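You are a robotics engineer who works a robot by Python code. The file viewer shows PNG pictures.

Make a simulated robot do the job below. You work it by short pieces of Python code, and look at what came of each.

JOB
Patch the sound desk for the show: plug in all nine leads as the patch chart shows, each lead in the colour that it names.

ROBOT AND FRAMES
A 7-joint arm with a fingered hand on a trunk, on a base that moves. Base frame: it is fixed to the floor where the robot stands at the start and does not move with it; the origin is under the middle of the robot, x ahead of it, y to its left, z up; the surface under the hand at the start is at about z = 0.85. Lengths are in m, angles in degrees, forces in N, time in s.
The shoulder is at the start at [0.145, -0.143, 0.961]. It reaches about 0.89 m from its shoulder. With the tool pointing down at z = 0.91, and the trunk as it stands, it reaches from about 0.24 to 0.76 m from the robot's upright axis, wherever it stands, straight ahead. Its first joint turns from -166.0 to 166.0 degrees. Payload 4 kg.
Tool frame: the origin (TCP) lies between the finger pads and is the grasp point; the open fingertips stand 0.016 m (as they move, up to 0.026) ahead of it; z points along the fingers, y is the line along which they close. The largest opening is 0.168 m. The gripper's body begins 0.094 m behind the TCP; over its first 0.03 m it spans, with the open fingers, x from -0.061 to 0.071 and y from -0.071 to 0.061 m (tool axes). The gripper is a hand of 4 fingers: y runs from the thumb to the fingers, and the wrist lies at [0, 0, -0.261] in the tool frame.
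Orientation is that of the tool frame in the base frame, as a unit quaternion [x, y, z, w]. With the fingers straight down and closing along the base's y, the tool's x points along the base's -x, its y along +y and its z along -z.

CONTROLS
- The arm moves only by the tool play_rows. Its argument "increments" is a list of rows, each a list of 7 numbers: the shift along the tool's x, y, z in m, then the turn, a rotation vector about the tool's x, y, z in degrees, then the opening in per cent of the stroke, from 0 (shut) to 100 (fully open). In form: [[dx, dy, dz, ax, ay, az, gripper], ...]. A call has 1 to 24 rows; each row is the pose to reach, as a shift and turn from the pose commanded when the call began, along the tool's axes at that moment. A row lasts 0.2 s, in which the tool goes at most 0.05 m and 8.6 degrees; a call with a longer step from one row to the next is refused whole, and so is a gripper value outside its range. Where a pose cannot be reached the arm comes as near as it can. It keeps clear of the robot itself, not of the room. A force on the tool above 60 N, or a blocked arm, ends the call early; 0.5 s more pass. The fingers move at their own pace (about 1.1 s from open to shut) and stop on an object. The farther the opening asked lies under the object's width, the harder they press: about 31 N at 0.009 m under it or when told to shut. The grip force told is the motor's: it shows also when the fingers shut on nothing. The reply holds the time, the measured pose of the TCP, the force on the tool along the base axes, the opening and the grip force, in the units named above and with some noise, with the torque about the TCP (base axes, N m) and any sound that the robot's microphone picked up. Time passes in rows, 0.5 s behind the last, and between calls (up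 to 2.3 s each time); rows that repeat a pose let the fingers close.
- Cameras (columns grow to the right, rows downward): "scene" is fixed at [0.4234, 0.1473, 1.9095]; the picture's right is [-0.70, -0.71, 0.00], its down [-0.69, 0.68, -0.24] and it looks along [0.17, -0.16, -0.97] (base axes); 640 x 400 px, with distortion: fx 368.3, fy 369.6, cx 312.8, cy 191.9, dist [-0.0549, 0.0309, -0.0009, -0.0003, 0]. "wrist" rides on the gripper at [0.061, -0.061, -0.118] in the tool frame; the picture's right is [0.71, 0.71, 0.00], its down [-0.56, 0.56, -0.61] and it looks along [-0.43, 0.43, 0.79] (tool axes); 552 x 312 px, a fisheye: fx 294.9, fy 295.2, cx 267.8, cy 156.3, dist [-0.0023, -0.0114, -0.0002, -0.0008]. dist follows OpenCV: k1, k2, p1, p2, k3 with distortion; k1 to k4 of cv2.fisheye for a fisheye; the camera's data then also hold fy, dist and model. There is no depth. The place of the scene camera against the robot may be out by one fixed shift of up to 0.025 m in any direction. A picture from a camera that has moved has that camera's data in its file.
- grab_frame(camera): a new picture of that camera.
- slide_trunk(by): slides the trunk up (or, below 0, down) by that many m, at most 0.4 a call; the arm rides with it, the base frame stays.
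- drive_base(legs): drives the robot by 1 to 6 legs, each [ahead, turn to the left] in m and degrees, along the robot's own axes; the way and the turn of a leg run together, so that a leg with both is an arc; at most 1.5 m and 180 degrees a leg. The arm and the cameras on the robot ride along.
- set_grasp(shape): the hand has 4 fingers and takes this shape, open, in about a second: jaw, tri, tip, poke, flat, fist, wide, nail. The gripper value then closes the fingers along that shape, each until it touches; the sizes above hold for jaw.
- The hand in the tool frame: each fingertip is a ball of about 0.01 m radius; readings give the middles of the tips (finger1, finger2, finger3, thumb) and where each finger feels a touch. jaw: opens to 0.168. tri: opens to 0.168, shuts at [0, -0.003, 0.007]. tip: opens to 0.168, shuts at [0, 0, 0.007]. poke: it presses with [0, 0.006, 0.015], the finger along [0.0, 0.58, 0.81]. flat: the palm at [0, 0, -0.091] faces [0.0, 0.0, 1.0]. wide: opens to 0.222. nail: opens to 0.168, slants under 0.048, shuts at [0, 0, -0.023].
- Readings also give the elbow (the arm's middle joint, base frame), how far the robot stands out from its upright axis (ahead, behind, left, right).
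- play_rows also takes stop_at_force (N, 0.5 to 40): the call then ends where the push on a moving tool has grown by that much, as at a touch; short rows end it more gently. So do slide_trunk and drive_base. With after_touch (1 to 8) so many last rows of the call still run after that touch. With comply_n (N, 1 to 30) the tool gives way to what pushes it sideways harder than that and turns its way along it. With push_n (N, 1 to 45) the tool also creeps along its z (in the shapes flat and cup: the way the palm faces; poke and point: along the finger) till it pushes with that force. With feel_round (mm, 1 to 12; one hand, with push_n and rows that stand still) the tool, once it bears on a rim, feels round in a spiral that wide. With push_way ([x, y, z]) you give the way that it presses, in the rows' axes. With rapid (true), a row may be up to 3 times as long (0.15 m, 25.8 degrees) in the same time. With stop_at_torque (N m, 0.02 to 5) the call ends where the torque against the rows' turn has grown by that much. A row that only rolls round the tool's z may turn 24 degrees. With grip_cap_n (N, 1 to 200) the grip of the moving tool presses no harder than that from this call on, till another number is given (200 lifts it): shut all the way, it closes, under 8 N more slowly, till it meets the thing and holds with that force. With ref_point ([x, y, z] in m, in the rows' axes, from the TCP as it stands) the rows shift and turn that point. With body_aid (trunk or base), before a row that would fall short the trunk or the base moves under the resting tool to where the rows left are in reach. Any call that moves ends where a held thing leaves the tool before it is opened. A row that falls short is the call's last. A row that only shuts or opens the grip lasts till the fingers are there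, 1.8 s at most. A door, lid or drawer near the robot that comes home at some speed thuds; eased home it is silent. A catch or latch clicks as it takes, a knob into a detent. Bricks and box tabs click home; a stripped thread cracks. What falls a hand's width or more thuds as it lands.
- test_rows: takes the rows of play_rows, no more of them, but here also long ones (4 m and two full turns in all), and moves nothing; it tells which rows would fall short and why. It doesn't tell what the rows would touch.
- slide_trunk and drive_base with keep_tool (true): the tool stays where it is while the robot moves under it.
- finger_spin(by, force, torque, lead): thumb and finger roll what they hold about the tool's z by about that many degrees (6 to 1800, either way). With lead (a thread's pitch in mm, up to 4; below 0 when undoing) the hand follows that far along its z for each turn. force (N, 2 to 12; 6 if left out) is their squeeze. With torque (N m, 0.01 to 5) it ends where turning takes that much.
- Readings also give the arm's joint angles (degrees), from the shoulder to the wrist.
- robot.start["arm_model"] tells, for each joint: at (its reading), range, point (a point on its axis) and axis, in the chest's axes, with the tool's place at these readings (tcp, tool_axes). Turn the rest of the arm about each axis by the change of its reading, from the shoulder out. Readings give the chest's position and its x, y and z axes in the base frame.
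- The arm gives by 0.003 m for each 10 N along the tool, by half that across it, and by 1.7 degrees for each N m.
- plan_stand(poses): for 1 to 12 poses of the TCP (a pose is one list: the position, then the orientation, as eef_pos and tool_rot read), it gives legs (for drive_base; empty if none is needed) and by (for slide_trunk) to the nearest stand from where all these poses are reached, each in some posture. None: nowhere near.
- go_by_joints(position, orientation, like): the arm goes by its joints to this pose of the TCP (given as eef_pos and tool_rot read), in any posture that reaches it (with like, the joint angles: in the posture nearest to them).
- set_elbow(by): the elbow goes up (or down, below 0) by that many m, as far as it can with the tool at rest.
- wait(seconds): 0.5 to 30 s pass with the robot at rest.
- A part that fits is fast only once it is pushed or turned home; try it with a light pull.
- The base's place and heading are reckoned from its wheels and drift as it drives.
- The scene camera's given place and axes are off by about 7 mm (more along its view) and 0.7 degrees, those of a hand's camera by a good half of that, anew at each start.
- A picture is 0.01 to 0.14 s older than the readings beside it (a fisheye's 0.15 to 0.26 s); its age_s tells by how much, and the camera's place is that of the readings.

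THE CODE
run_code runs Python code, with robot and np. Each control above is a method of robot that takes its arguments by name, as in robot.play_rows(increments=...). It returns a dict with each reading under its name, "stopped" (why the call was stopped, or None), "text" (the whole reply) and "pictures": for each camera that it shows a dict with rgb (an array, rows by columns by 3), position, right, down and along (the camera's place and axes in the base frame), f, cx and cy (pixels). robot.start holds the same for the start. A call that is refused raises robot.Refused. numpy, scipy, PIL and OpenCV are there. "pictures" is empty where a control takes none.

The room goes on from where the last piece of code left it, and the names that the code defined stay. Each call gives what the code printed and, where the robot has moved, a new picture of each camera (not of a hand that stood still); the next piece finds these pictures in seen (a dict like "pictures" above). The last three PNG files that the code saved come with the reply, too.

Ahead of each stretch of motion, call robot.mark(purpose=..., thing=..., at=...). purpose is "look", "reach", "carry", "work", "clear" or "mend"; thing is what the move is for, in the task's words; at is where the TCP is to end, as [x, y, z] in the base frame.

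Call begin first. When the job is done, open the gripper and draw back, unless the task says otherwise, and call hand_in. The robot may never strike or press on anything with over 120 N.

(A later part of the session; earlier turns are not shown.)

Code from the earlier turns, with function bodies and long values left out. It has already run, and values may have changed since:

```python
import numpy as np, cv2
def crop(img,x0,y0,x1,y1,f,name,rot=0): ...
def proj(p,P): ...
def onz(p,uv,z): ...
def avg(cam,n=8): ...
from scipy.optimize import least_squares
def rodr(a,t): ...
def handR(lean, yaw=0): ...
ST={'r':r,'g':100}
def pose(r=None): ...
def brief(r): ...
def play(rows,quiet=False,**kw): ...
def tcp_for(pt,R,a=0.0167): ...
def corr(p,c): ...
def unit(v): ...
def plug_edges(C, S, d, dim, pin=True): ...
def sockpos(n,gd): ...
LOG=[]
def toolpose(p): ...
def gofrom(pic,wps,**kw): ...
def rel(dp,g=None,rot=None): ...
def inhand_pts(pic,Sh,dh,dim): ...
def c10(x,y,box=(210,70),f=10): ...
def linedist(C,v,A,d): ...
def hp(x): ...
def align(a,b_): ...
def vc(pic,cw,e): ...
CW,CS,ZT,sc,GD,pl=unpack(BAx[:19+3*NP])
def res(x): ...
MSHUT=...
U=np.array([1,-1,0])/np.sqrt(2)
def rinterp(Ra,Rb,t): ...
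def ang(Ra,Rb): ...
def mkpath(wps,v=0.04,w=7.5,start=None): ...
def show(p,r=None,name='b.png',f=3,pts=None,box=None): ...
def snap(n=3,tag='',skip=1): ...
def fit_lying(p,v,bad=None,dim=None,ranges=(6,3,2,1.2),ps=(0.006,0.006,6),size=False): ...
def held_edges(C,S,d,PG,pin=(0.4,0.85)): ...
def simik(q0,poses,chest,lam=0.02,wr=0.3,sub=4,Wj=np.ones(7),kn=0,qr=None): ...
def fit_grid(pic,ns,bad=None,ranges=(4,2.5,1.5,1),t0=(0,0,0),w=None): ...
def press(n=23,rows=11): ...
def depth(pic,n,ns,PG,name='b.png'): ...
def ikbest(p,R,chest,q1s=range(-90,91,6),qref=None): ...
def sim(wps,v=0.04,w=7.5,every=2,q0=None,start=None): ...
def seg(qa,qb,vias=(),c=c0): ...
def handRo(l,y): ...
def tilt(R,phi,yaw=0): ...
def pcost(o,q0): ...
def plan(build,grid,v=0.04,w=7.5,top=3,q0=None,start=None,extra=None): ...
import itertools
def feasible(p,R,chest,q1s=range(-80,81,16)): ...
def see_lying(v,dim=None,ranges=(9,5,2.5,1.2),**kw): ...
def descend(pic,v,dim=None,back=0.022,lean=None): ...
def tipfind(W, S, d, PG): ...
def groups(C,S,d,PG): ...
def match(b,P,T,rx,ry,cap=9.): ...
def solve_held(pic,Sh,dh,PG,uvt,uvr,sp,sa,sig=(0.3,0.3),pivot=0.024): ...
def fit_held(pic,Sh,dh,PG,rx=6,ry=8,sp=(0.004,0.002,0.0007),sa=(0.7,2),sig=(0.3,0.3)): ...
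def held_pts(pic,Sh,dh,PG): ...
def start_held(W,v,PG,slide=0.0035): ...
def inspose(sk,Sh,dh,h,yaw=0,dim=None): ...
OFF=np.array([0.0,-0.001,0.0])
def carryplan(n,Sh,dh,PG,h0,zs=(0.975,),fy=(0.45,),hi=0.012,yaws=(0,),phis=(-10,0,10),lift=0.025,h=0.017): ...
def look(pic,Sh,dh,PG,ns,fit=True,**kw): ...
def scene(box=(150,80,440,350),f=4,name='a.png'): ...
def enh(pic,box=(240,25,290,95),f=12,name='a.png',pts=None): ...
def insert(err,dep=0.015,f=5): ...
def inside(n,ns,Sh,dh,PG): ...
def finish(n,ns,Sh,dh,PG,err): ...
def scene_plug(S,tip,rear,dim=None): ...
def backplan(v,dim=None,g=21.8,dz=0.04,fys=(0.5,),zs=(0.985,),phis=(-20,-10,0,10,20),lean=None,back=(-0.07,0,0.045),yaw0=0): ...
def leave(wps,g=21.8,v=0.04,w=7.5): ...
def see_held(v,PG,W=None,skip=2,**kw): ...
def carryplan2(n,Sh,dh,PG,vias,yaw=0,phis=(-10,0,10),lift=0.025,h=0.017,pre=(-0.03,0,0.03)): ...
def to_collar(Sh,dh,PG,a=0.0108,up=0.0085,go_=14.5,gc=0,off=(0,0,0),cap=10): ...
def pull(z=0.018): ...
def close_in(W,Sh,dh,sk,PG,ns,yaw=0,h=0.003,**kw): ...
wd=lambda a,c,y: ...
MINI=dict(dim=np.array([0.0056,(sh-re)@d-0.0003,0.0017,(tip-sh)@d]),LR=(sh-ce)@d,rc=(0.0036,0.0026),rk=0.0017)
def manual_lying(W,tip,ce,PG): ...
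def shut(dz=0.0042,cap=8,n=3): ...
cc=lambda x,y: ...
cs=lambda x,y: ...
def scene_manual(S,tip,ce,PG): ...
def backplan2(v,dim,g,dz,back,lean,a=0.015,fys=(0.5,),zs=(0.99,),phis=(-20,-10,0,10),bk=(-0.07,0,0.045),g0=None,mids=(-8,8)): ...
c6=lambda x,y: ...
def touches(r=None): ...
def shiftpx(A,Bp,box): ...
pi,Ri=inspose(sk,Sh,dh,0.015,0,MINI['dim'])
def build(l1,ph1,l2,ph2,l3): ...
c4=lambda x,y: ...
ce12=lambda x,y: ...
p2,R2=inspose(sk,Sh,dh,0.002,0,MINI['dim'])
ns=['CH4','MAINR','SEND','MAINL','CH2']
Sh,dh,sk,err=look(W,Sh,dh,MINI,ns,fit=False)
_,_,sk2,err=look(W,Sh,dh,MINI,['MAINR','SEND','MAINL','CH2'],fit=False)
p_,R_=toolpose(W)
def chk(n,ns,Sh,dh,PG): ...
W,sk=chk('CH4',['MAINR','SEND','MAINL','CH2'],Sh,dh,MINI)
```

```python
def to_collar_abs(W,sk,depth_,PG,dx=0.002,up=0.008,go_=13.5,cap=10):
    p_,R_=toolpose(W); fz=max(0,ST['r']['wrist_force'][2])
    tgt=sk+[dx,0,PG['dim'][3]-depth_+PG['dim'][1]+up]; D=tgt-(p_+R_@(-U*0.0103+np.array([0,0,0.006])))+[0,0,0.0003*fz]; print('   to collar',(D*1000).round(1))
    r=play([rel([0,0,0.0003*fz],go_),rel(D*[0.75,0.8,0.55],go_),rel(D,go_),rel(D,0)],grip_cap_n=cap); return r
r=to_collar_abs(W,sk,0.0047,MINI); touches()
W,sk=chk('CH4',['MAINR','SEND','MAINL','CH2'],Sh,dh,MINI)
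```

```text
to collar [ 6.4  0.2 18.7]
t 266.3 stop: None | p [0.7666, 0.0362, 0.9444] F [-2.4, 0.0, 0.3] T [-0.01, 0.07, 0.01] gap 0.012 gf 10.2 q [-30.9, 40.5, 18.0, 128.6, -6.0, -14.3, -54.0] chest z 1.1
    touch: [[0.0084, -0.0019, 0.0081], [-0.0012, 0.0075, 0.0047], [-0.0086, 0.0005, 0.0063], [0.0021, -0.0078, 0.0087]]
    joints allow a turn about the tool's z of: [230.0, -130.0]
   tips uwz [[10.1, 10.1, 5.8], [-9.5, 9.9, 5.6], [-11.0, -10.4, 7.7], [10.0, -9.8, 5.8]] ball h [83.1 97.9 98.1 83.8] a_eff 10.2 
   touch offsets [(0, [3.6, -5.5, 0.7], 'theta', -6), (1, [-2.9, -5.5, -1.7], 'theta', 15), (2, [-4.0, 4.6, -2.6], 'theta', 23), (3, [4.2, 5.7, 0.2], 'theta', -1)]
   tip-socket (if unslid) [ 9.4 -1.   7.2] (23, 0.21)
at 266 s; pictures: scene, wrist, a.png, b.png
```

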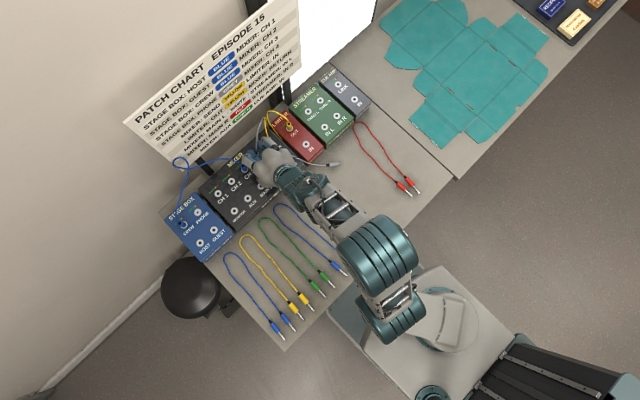

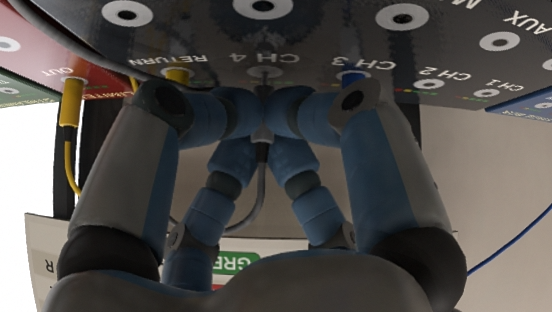

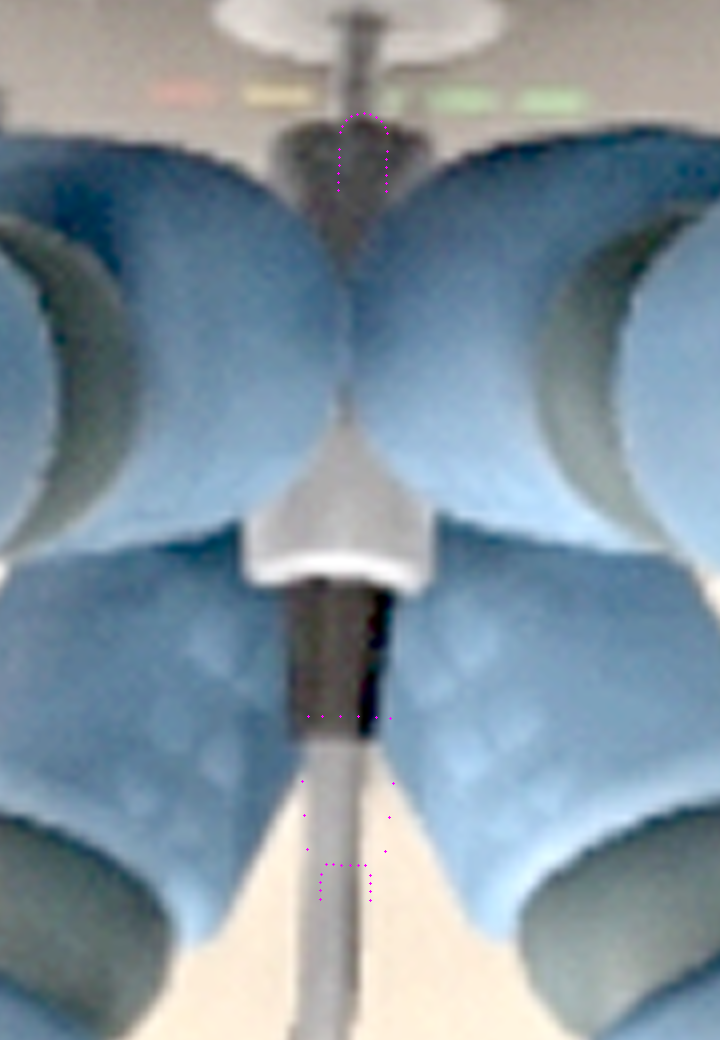

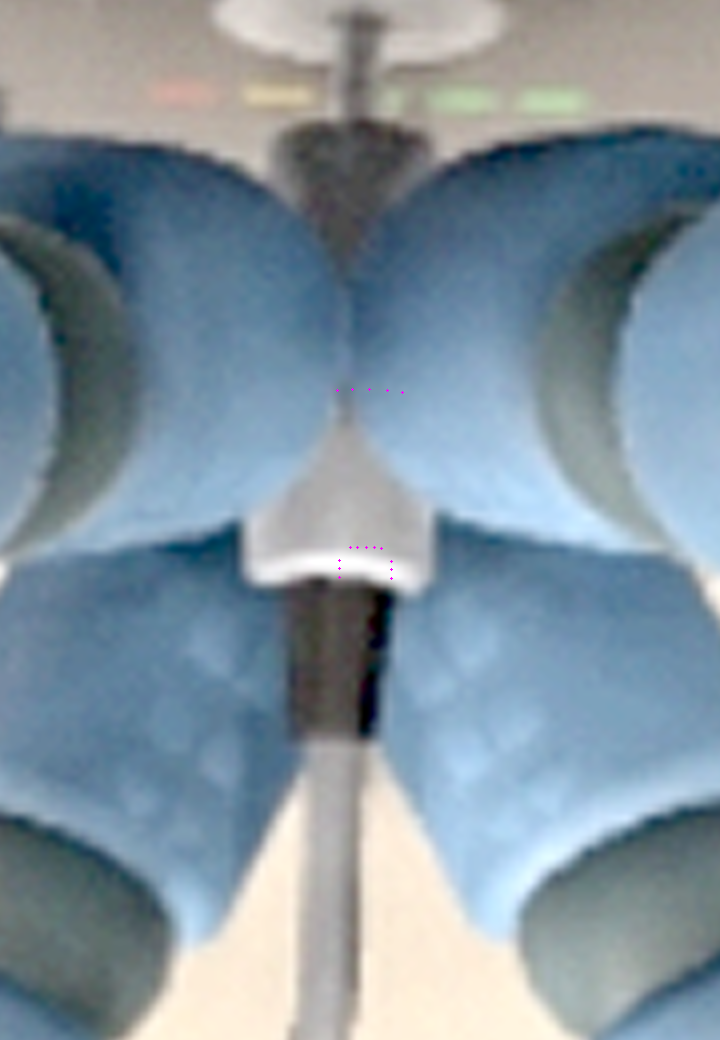

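```python
p_,R_=toolpose(W); ref=(R_.T@(sk-p_)).tolist(); _,R=pose()
r=play([rel([-0.0005,0.0003,0],rot=[0,2,0]),rel([-0.001,0.0006,-0.001],rot=[0,3.5,0])],ref_point=ref); touches()
r=press(18,8); touches()
W,sk=chk('CH4',['MAINR','SEND','MAINL','CH2'],Sh,dh,MINI)
```

```text
t 267.0 stop: None | p [0.7678, 0.0354, 0.9448] F [-2.5, 0.7, 2.2] T [0.01, 0.09, 0.0] gap 0.012 gf 10.0 q [-30.6, 39.4, 17.8, 125.6, -4.7, -8.0, -53.1] chest z 1.1
    touch: [[0.009, -0.0019, 0.0093], [-0.0008, 0.0081, 0.0043], [-0.0082, 0.0011, 0.0062], [0.0018, -0.0081, 0.0076]]
    joints allow a turn about the tool's z of: [230.0, -130.0]
   tips uwz [[10.1, 10.1, 5.8], [-9.5, 9.9, 5.6], [-11.0, -10.4, 7.7], [10.0, -9.8, 5.8]] ball h [83.7 97.6 97.8 84.4] a_eff 10.2 
   touch offsets [(0, [4.2, -5.1, -0.6], 'theta', 5), (1, [-3.2, -4.8, -1.2], 'theta', 11), (2, [-4.2, 5.3, -2.2], 'theta', 18), (3, [3.4, 5.3, 0.7], 'theta', -6)]
t 268.9 stop: None | p [0.7684, 0.0359, 0.9321] F [-2.4, 0.4, 14.3] T [0.04, 0.05, 0.0] gap 0.0126 gf 10.5 q [-30.6, 39.2, 20.2, 126.1, -4.7, -11.5, -53.2] chest z 1.1
    mean force: [-1.74, 0.28, 10.02]
    touch: [[0.0081, -0.0018, 0.0084], [-0.0022, 0.009, 0.0052], [-0.009, 0.0005, 0.0051], [0.0022, -0.0067, 0.0082]]
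    joints allow a turn about the tool's z of: [230.0, -130.0]
    heard: snap
   tips uwz [[9.4, 8.8, 5.4], [-11.0, 10.7, 6.7], [-11.0, -10.4, 7.7], [9.3, -9.5, 5.0]]
   tips uwz [[9.4, 8.8, 5.4], [-11.0, 10.7, 6.7], [-11.0, -10.4, 7.7], [9.3, -9.5, 5.0]] ball h [71.7 85.3 85.3 72.7] a_eff 10.5 
   touch offsets [(0, [3.8, -4.4, -0.2], 'theta', 2), (1, [-3.2, -5.9, -0.9], 'theta', 8), (2, [-4.8, 4.4, -1.3], 'theta', 12), (3, [4.4, 6.3, -0.3], 'theta', 2)]
   tip-socket (if unslid) [ 8.5  0.5 -7. ] (92, 0.15)
at 269 s; pictures: scene, wrist, a.png, b.png
```

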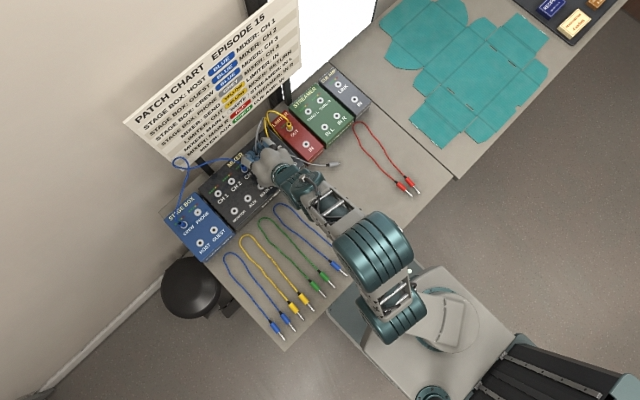

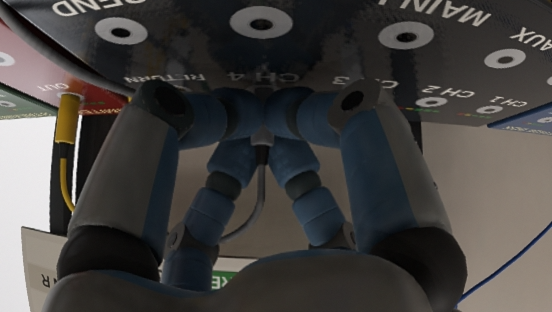

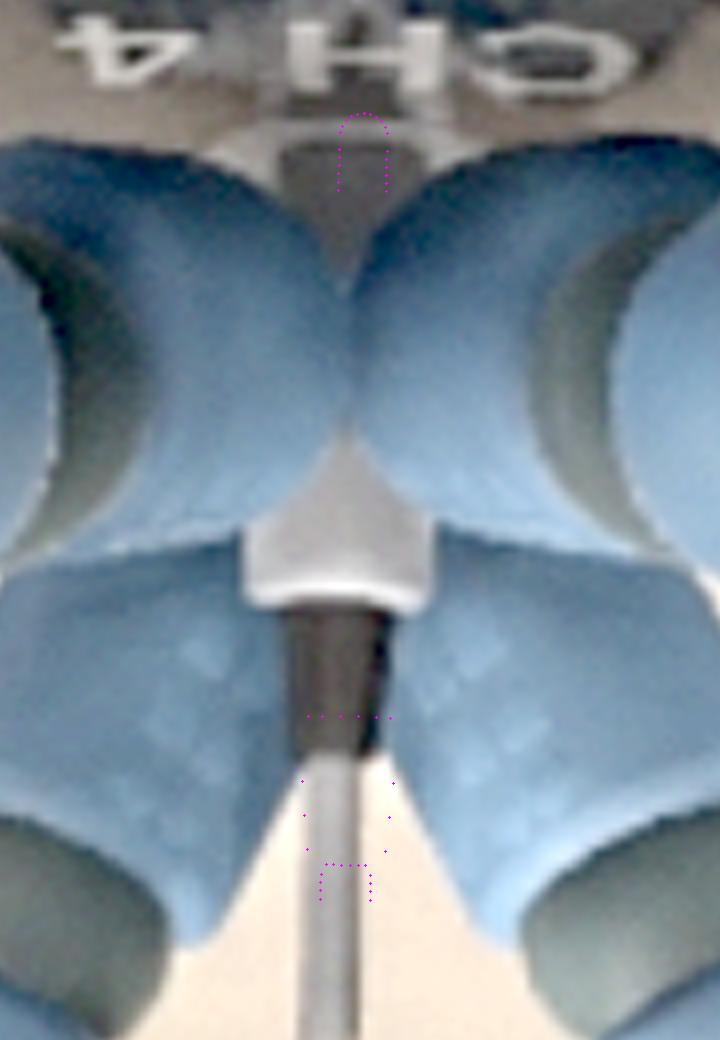

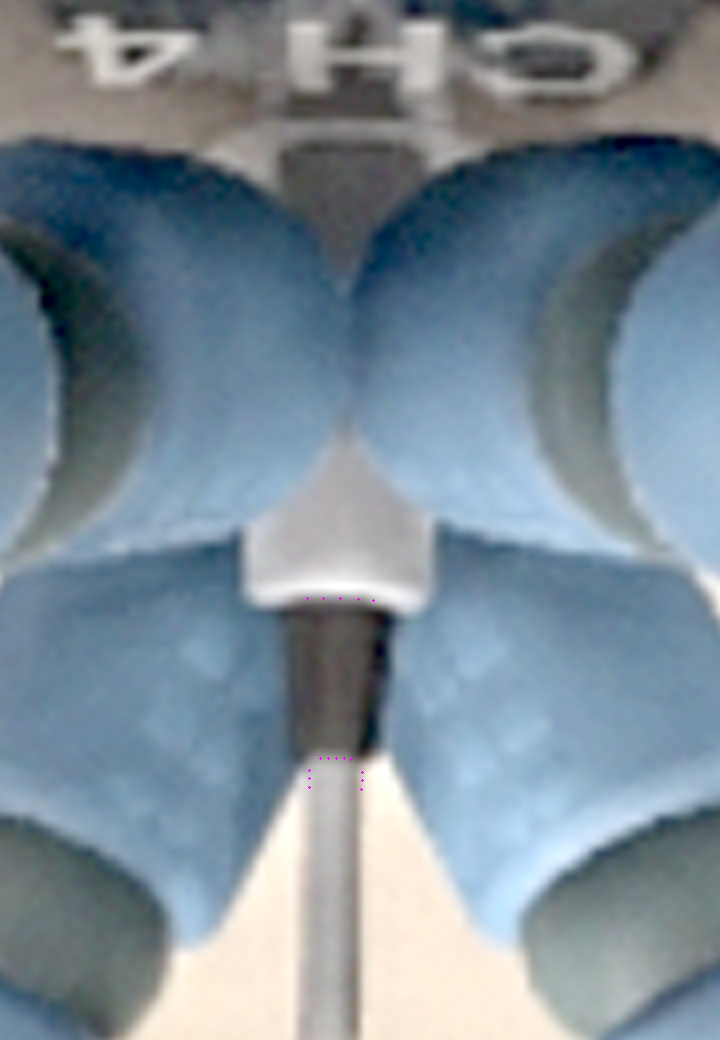

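```python
r=play([rel([-0.0004,0,0.002]),rel([-0.0008,0,0.0042])])
_,R=pose(); r=play([rel([0,0,0])]*5,push_n=2.5,push_way=(R.T@[0,0,1.]).tolist()); touches()
W,sk=chk('CH4',['MAINR','SEND','MAINL','CH2'],Sh,dh,MINI)
S=avg('scene',3); crop(S['rgb'],235,115,355,195,10,'a.png')
```

```text
t 269.6 stop: None | p [0.7683, 0.0358, 0.9325] F [-0.4, 1.0, 9.2] T [0.03, 0.05, 0.01] gap 0.0126 gf 10.2 q [-30.5, 39.2, 19.9, 126.1, -4.8, -11.0, -53.3] chest z 1.0992
    touch: [[0.008, -0.0022, 0.0092], [-0.0013, 0.0079, 0.0053], [-0.0101, 0.0014, 0.0055], [0.0019, -0.0068, 0.0083]]
    joints allow a turn about the tool's z of: [230.0, -130.0]
t 271.1 stop: None | p [0.7689, 0.0364, 0.9382] F [-0.2, 0.0, -2.2] T [0.03, 0.13, 0.01] gap 0.0122 gf 9.9 q [-30.4, 39.0, 18.9, 125.7, -4.6, -9.0, -53.0] chest z 1.0991
    mean force: [0.52, 0.55, -0.83]
    touch: [[0.0077, -0.0018, 0.0095], [0.0004, 0.0067, 0.0067], [-0.0071, 0.0006, 0.0067], [0.0015, -0.008, 0.0085]]
    joints allow a turn about the tool's z of: [230.0, -130.0]
   tips uwz [[10.1, 10.5, 5.9], [-10.1, 9.5, 5.6], [-9.1, -10.0, 6.1], [10.2, -10.5, 6.9]] ball h [77.  91.4 91.  76.9] a_eff 9.8 
   touch offsets [(0, [4.9, -6.4, 0.0], 'theta', 0), (1, [-3.3, -4.7, -4.6], 'theta', 39), (2, [-2.2, 5.3, -3.2], 'theta', 29), (3, [3.6, 5.9, 1.1], 'theta', -9)]
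   tip-socket (if unslid) [ 8.1  0.3 -3.2] (81, 0.15)
at 271 s; pictures: scene, wrist, b.png, a.png
```

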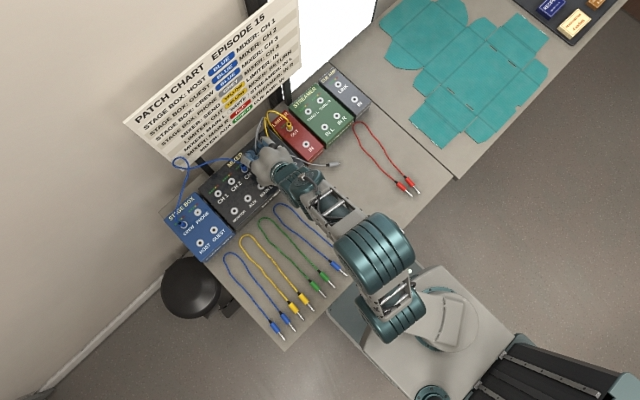

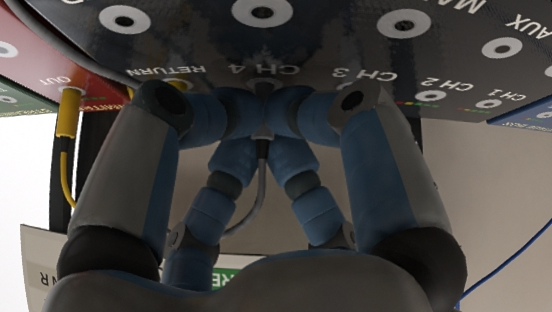

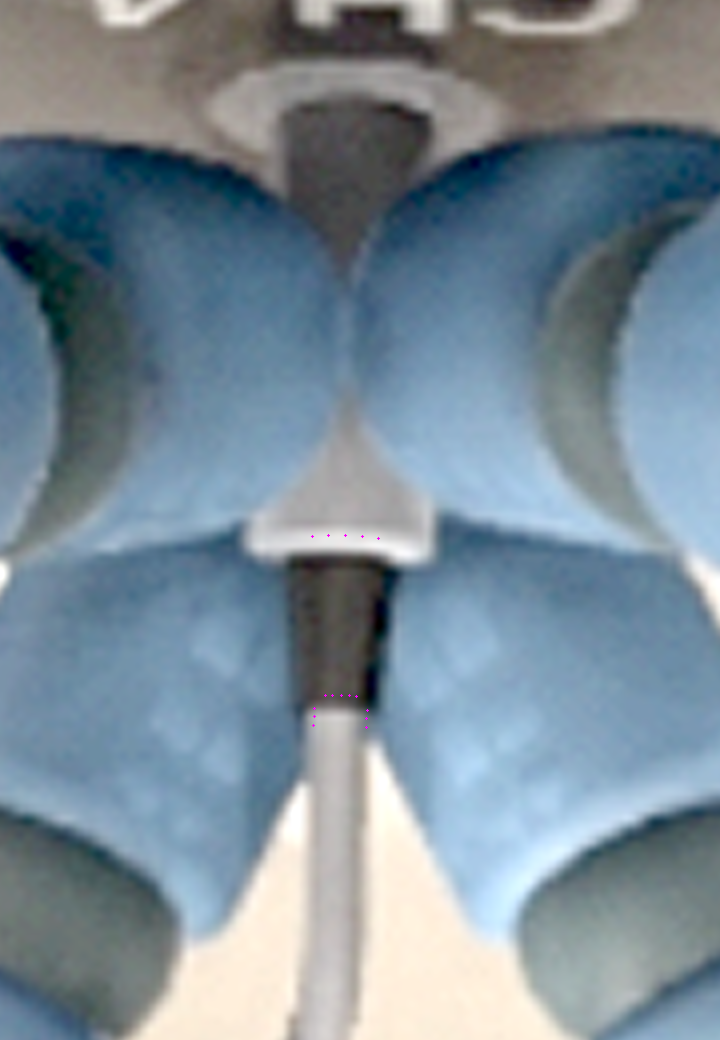

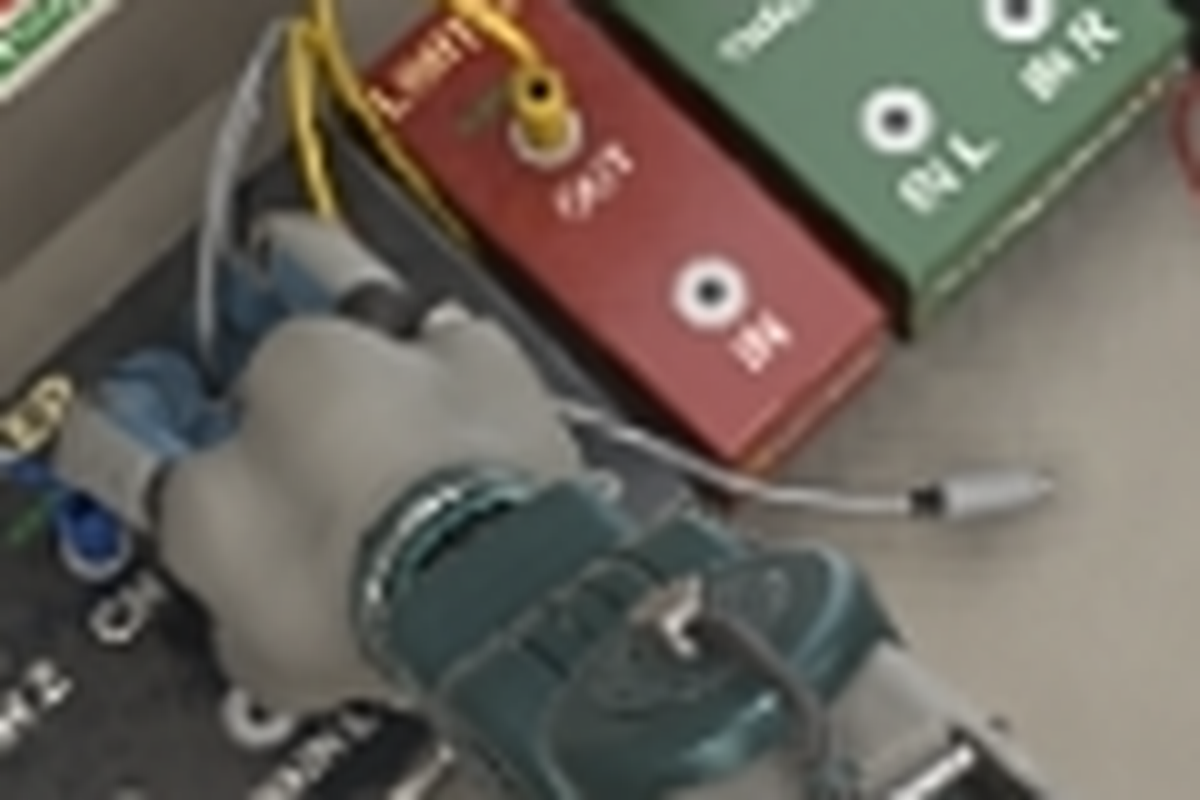

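```python
cz=lambda x,y:c10(x,y,(235,115),10); s_=corr(S,CS)
def slanted(cam,tip,ce,L,zt):
    t=onz(cam,tip,zt); zs=np.linspace(zt,zt+L,400); P=np.array([onz(cam,ce,z) for z in zs]); dd=np.linalg.norm(P-t,axis=1); k=np.where(np.diff(np.sign(dd-L)))[0]; c=P[k[-1]] if len(k) else P[np.abs(dd-L).argmin()]
    d=unit(t-c); print('   tip',t.round(4),'collar end',c.round(4),'heading',round(np.degrees(np.arctan2(-d[1],-d[0])),1),'tilt',round(np.degrees(np.arcsin(-d[2])),1)); return t,d
t2,d2=slanted(s_,cz(1060,485),cz(912,500),0.0533,ZT+0.001)
# finger outline from a wrist picture (a=14): rays cut with finger1's plane
Wp=[p for p in LOG if p['tag']=='pre'][-1]; b=corr(Wp,CW); p_,R_=toolpose(Wp)
def on_tool_plane(uv,y0):
    o=R_.T@(b['position']-p_); d=R_.T@unit(onz(b,uv,0.0)-b['position']); return o+d*(y0-o[1])/d[1]
for nm,uv,y0 in (('tip',(291,101),0),('distal joint',(309,104),0),('mid joint',(363,95),-0.011),('knuckle',(415,262),0)):
    print(nm,(on_tool_plane(np.array(uv,float),y0)*1000).round(0))
show(Wp,None,'a.png',f=2)
```

```text
   tip [ 0.6048 -0.1343  0.8506] collar end [ 0.6274 -0.0933  0.8761] heading 61.1 tilt 28.6
tip [20.  0. 15.]
distal joint [30.  0. -1.]
mid joint [ 55. -11. -42.]
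knuckle [ 47.   0. -90.]
at 271 s; pictures: a.png
```

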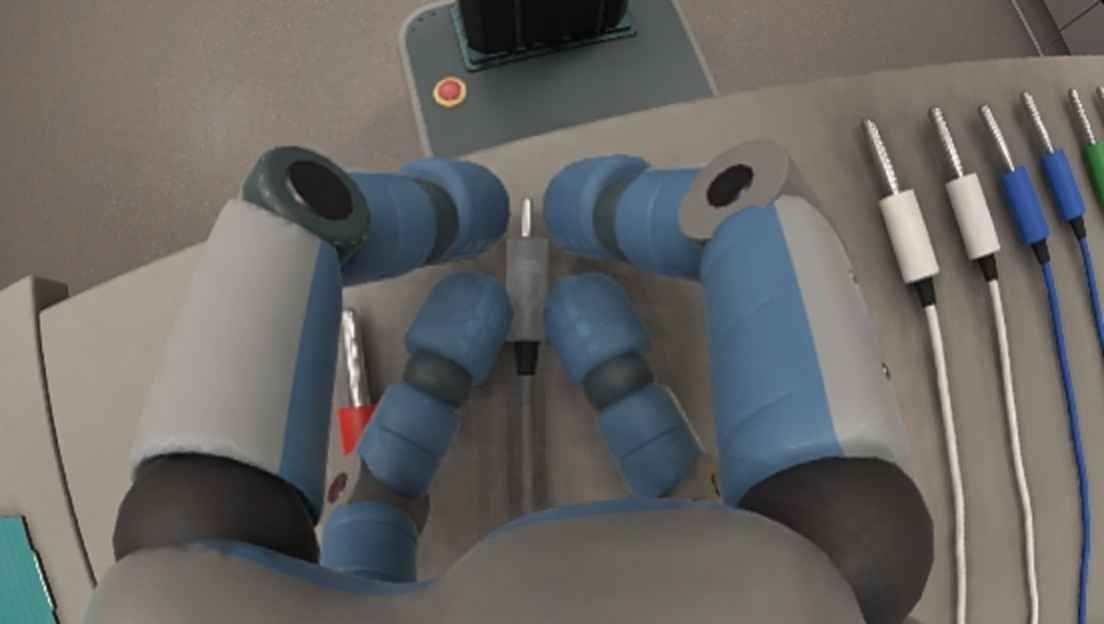

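```python
def finger_pts(p,R,a):
    r0=a*np.sqrt(2); e=r0-0.02; poly=np.array([[r0,0.007],[0.033+0.8*e,-0.010],[0.055+0.55*e,-0.042],[0.045,-0.095],[0.05,-0.13]])
    q=np.concatenate([np.linspace(poly[i],poly[i+1],6) for i in range(4)])
    return np.concatenate([p+np.c_[np.outer(q[:,0],d),q[:,1]]@R.T for d in ([1,0],[0,1],[-1,0],[0,-1])])
def clear_box(p,R,a):
    P=finger_pts(p,R,a); db=np.hypot(np.maximum(0.664-P[:,0],0),np.maximum(P[:,2]-0.9037,0))
    return round((db.min()-0.0115)*1000,1),round((P[:,2].min()-ZT-0.011)*1000,1)
def slantpose(t,d,PG,back,phi,beta=45,off=0.002,a=0.0145,lift=0.0):
    h=np.degrees(np.arctan2(-d[1],-d[0])); tl=np.degrees(np.arcsin(-d[2])); R=rodr(-d,np.radians(phi))@handR(90-beta-tl,h)
    n=unit(R@(np.array([0,0,1.])*np.sin(np.radians(beta))-U*np.cos(np.radians(beta))))   # from the hand toward the plug, square to it
    return tcp_for(t-d*(PG['dim'][3]+back)-n*(off+lift),R,a),R
for beta in (45,50):
    for phi in (-30,-20,-10,0):
        p,R=slantpose(t2,d2,MINI,0.0235,phi,beta); print(beta,phi,p.round(3),'tool z',R[:,2].round(2),clear_box(p,R,0.018),'hover',clear_box(*slantpose(t2,d2,MINI,0.0235,phi,beta,lift=0.03),0.018))
p0,R0_=pose()
def build(phi,z,ml,ph,fy):
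    pB,RB=slantpose(t2,d2,MINI,0.0235,phi,45,lift=0.03); a_=p0+[-0.06,0,0.05]; m=a_+(pB-a_)*[0.7,fy,0]; m[2]=z
    return [(p0+[-0.006,0,0.004],R0_,17,0.005),(a_,handR(-36,5),17,0.03),(m,tilt(handR(ml,35),ph,35),17),(pB,RB,17)]
wps,o=plan(build,list(itertools.product((-20,-10),(0.985,),(-15,),(-25,-10,5),(0.5,))),top=6)
print(o.round(0)[::2])
```

```text
45 -30 [ 0.607 -0.112  0.879] tool z [ 0.15 -0.46 -0.88] (np.float64(3.7), np.float64(0.6)) hover (np.float64(30.7), np.float64(23.4))
45 -20 [ 0.609 -0.114  0.88 ] tool z [ 0.07 -0.38 -0.92] (np.float64(-2.8), np.float64(3.1)) hover (np.float64(23.3), np.float64(27.8))
45 -10 [ 0.612 -0.116  0.881] tool z [-0.03 -0.31 -0.95] (np.float64(-9.0), np.float64(5.7)) hover (np.float64(15.4), np.float64(31.6))
45 0 [ 0.614 -0.117  0.881] tool z [-0.14 -0.25 -0.96] (np.float64(-11.5), np.float64(8.4)) hover (np.float64(7.2), np.float64(34.8))
50 -30 [ 0.607 -0.113  0.878] tool z [ 0.22 -0.4  -0.89] (np.float64(6.6), np.float64(0.9)) hover (np.float64(32.7), np.float64(23.7))
50 -20 [ 0.609 -0.115  0.879] tool z [ 0.12 -0.32 -0.94] (np.float64(0.4), np.float64(3.3)) hover (np.float64(25.4), np.float64(28.1))
50 -10 [ 0.611 -0.116  0.879] tool z [ 0.02 -0.24 -0.97] (np.float64(-6.3), np.float64(6.0)) hover (np.float64(17.3), np.float64(31.9))
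50 0 [ 0.614 -0.118  0.88 ] tool z [-0.1  -0.17 -0.98] (np.float64(-11.5), np.float64(8.7)) hover (np.float64(8.9), np.float64(35.1))
   cost 181 (-20, 0.985, -15, -25, 0.5) rows 15 end [ -22.   32.   15.  127.   24.   28. -117.    0.] max|q5| 24.0 min q4 126.0 max q6 28.0 err 0.0
   cost 187 (-20, 0.985, -15, -10, 0.5) rows 14 end [ -21.   30.   14.  128.   24.   28. -117.    0.] max|q5| 24.0 min q4 126.0 max q6 40.0 err 0.0
   cost 192 (-10, 0.985, -15, -10, 0.5) rows 15 end [ -16.   27.   18.  120.   23.   38. -126.    0.] max|q5| 23.0 min q4 120.0 max q6 42.0 err 0.0
   cost 193 (-10, 0.985, -15, -25, 0.5) rows 16 end [ -17.   29.   18.  119.   23.   38. -127.    0.] max|q5| 23.0 min q4 119.0 max q6 38.0 err 0.0
   cost 221 (-10, 0.985, -15, 5, 0.5) rows 16 end [ -14.   24.   17.  121.   23.   38. -125.    0.] max|q5| 25.0 min q4 116.0 max q6 53.0 err 0.0
   cost 223 (-20, 0.985, -15, 5, 0.5) rows 16 end [ -19.   28.   14.  128.   25.   28. -116.    0.] max|q5| 25.0 min q4 118.0 max q6 52.0 err 0.0
[[ -30.   39.   19.  126.   -5.   -9.  -53.    0.]
 [ -29.   40.   11.  128.   -7.    0.  -55.    0.]
 [ -28.   41.    0.  131.   -9.   15.  -61.    0.]
 [ -28.   40.   -5.  134.   -4.   18.  -74.    0.]
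 [ -26.   40.   -8.  137.    1.   21.  -90.    0.]
 [ -25.   38.   -7.  136.    8.   26. -104.    0.]
 [ -24.   35.    3.  131.   18.   28. -112.    0.]
 [ -22.   32.   15.  127.   24.   28. -117.    0.]]
at 271 s; pictures: none, as the robot has not moved
```

```python
def build(z,ml,ph,fy):
    pB,RB=slantpose(t2,d2,MINI,0.0235,-27,50,lift=0.03); a_=p0+[-0.055,0,0.05]; m=a_+(pB-a_)*[0.75,fy,0]; m[2]=z
    return [(p0+[-0.006,0,0.004],R0_,15.5,0.005),(a_,handR(-35,6),15.5,0.03),(m,tilt(handR(ml,35),ph,35),15.5),(pB,RB,15.5,0.03)]
wps,o=plan(build,list(itertools.product((0.975,),(-18,-10),(-30,-20),(0.55,))),top=2)
print([clear_box(p,R,0.016)[0] for p,R,g in mkpath(wps)])
robot.mark(purpose='reach',thing='grey lead, second plug',at=[float(x) for x in wps[-1][0]])
r=leave(wps,g=15.5)
W=snap(2,'pre',skip=1); b=corr(W,CW)
P=plug_edges(b['position'],t2-d2*0.0134,d2,MINI['dim'])[0]
show(b,None,'b.png',f=8,box=(215,70,315,200),pts=proj(b,P))
S=avg('scene',3); crop(S['rgb'],235,115,355,195,10,'a.png')
```

```text
cost 160 (0.975, -10, -30, 0.55) rows 15 end [ -22.   35.   10.  136.   20.   17. -112.    0.] max|q5| 20.0 min q4 126.0 max q6 20.0 err 0.0
   cost 161 (0.975, -10, -20, 0.55) rows 14 end [ -22.   35.   10.  136.   20.   17. -112.    0.] max|q5| 20.0 min q4 126.0 max q6 30.0 err 0.0
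[np.float64(6.9), np.float64(10.3), np.float64(30.1), np.float64(54.8), np.float64(57.1), np.float64(55.3), np.float64(53.6), np.float64(55.3), np.float64(59.5), np.float64(58.1), np.float64(58.5), np.float64(55.1), np.float64(42.8), np.float64(35.7), np.float64(32.4)]
t 275.6 stop: None | p [0.5886, -0.119, 0.9013] F [0.3, 0.5, 0.0] T [0.02, -0.03, -0.01] gap 0.0251 gf 0.0 q [-20.6, 32.9, 9.0, 137.2, 19.5, 16.4, -111.2] chest z 1.0995
    joints allow a turn about the tool's z of: [290.0, -70.0]
at 276 s; pictures: scene, wrist, b.png, a.png
```

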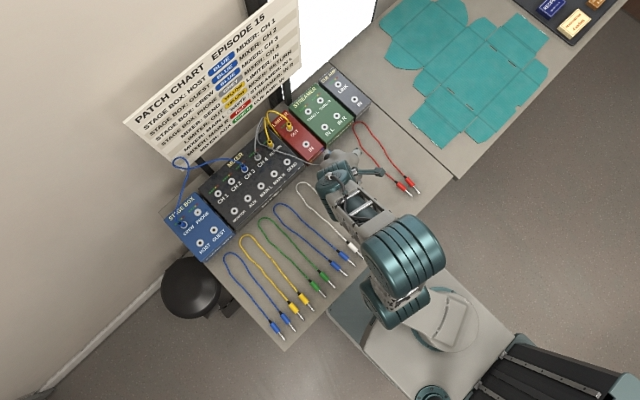

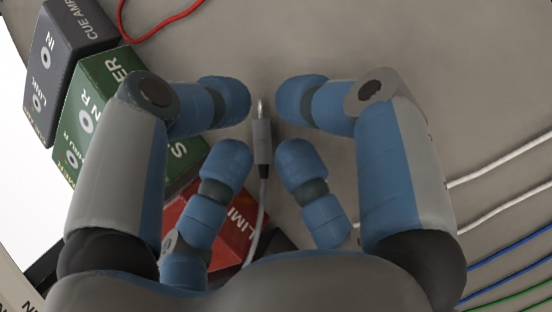

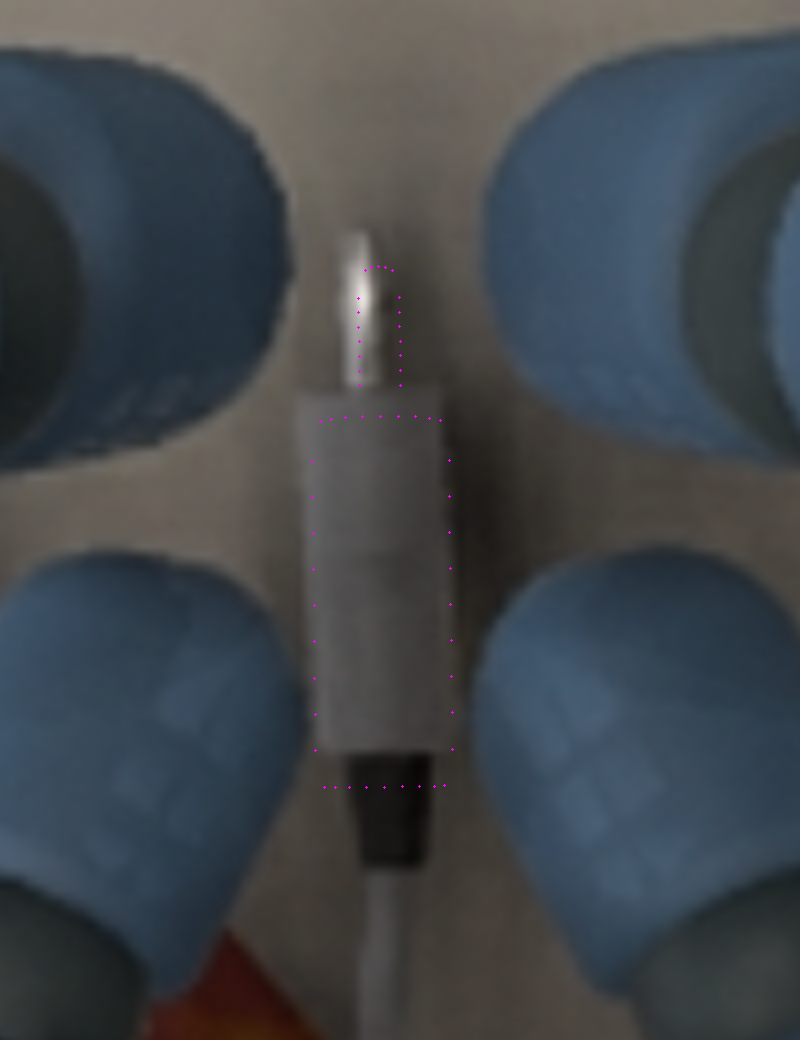

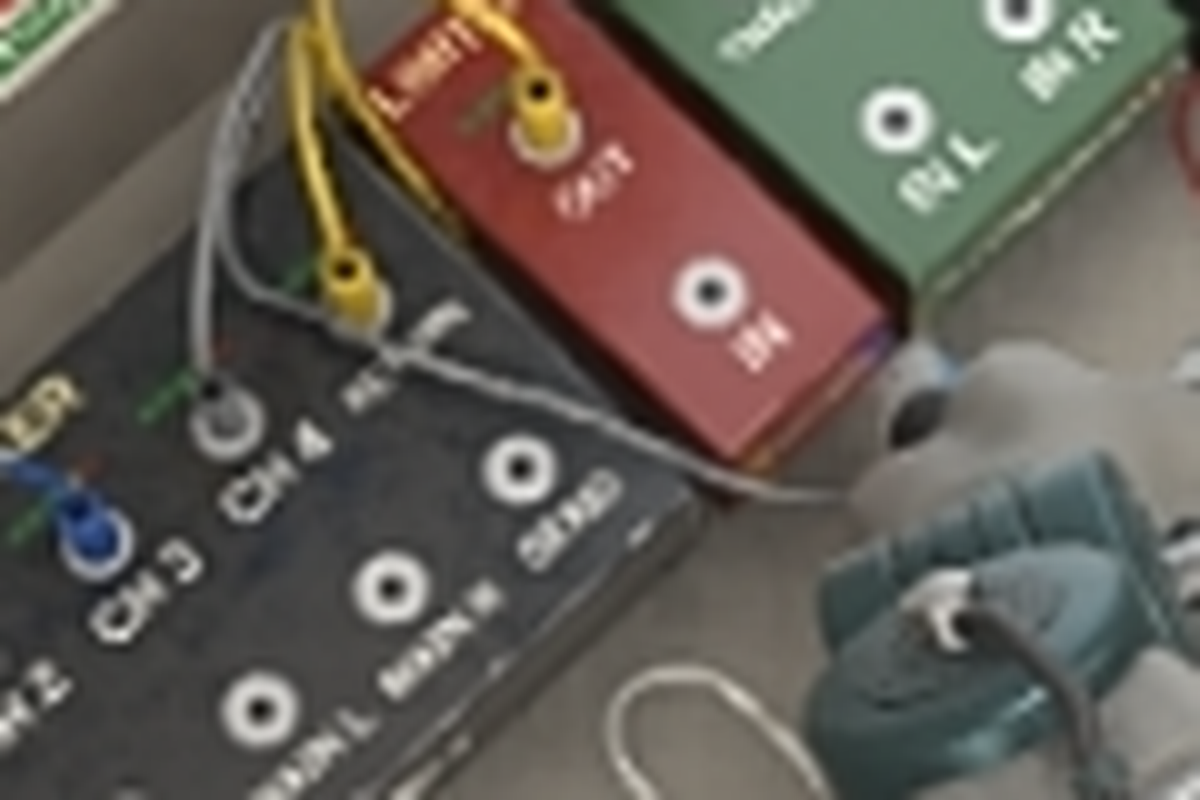

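```python
def dvec(h,tl): h,tl=np.radians([h,tl]); return -np.array([np.cos(h)*np.cos(tl),np.sin(h)*np.cos(tl),np.sin(tl)])
def tri_slant(views,x0,L):
    def res(x):
        t=np.array([x[0],x[1],ZT+0.001+x[4]]); d=dvec(x[2],x[3]); P=np.array([t,t-d*L]); o=[x[4]/0.001]
        for i,(cam,uv,sig,sp) in enumerate(views):
            s=x[5+3*i:8+3*i]; o+=list(((proj(cam,P+s)-uv)/sig).ravel())+list(s/sp)
        return np.array(o)
    o=least_squares(res,np.r_[x0,0,np.zeros(3*len(views))],x_scale=[1e-3,1e-3,1,1,1e-3]+[1e-3]*3*len(views)); x=o.x; sd=np.sqrt(np.diag(np.linalg.inv(o.jac.T@o.jac)))
    print('   slant',x[:5].round(4),'sd',sd[:5].round(4),'res',o.fun.round(1)); return np.array([x[0],x[1],ZT+0.001+x[4]]),dvec(x[2],x[3])
V=[(s_,np.array([cz(1060,485),cz(912,500)]),0.4,0.003),(b,np.array([cc(358,229),cc(394,868)]),0.4,0.0001)]
t2,d2=tri_slant(V,[0.6048,-0.1343,61,28],0.0533)
p2,R2=slantpose(t2,d2,MINI,0.0225,-27,50,off=0.0015); p1,_=slantpose(t2,d2,MINI,0.0225,-27,50,off=0.0015,lift=0.012); print(clear_box(p2,R2,0.016))
r=gofrom(W,[(p1,R2,15.5,0.008),(p2,R2,15.5,0.004)],stop_at_force=3); touches()
W=snap(2,'pre',skip=1); b=corr(W,CW)
show(b,None,'b.png',f=8,box=(215,70,315,200),pts=proj(b,plug_edges(b['position'],t2-d2*0.0134,d2,MINI['dim'])[0]))
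```

```text
slant [ 0.6043 -0.1378 61.7888 24.4359 -0.0006] sd [0.0006 0.0003 1.447  2.3911 0.0008] res [-0.6  0.8 -0.9 -0.5  0.8  0.3  0.6 -0.2  0.1 -0.3 -0.1  0.4 -0.  -0.  -0.1]
(np.float64(3.1), np.float64(-1.5))
t 277.5 stop: None | p [0.6086, -0.1172, 0.8761] F [-0.6, 0.0, -0.4] T [-0.03, 0.05, 0.01] gap 0.0251 gf 0.1 q [-22.7, 29.3, 19.6, 131.8, 25.5, 13.5, -108.0] chest z 1.0995
    joints allow a turn about the tool's z of: [290.0, -70.0]
   tips uwz [[14.6, 15.5, 6.5], [-14.9, 15.5, 6.4], [-15.0, -15.1, 7.3], [15.7, -15.3, 6.8]] ball h [17.3 11.2 23.4 30.2] a_eff 15.3 
   touch offsets []
at 278 s; pictures: scene, wrist, b.png
```

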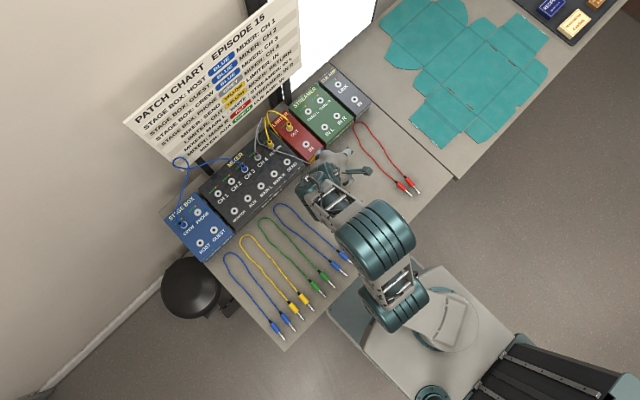

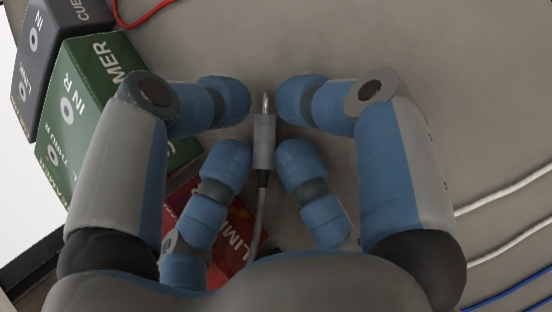

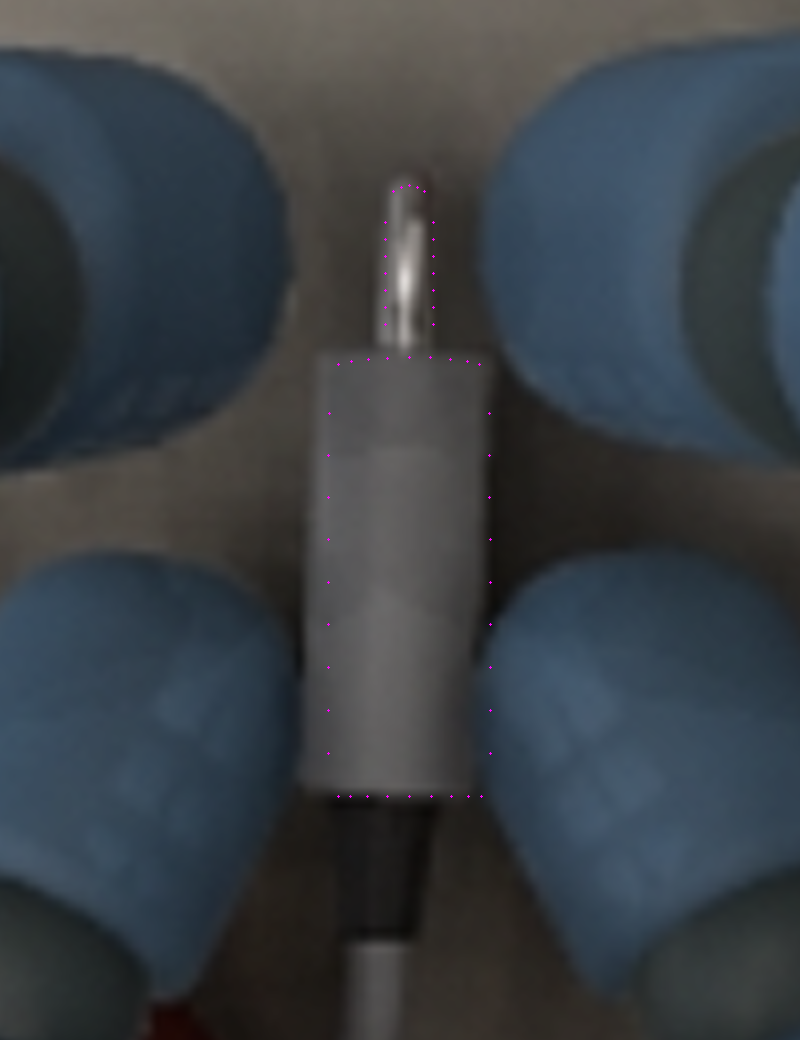

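```python
Wpre=W
r=play([rel([0,0,0],0)]*2,grip_cap_n=9)
if r['finger_force']<4: r=robot.wait(seconds=1.0); ST['r']=r; brief(r)
touches()
W=snap(2,'shut',skip=1); show(W,None,'b.png',f=8,box=(215,70,315,200))
```

```text
t 279.4 stop: None | p [0.6085, -0.1171, 0.8764] F [0.2, -0.2, 0.3] T [0.02, -0.03, 0.01] gap 0.0036 gf 8.3 q [-22.8, 29.3, 19.6, 131.8, 25.5, 13.5, -108.0] chest z 1.0995
    mean force: [-0.02, 0.17, 0.46]
    touch: [-, [-0.0048, 0.0144, 0.0066], [-0.0126, 0.0047, 0.0058], -]
    joints allow a turn about the tool's z of: [290.0, -70.0]
   tips uwz [[7.8, 8.3, 7.1], [-13.0, 12.7, 5.4], [-12.2, -13.3, 6.2], [4.7, -5.0, 7.4]] ball h [18.7 14.  24.4 23.4] a_eff 13.0 
   touch offsets [(1, [4.7, -3.6, 1.3], 'theta', -13), (2, [-5.4, 4.7, -2.9], 'theta', 22)]
at 279 s; pictures: scene, wrist, b.png
```

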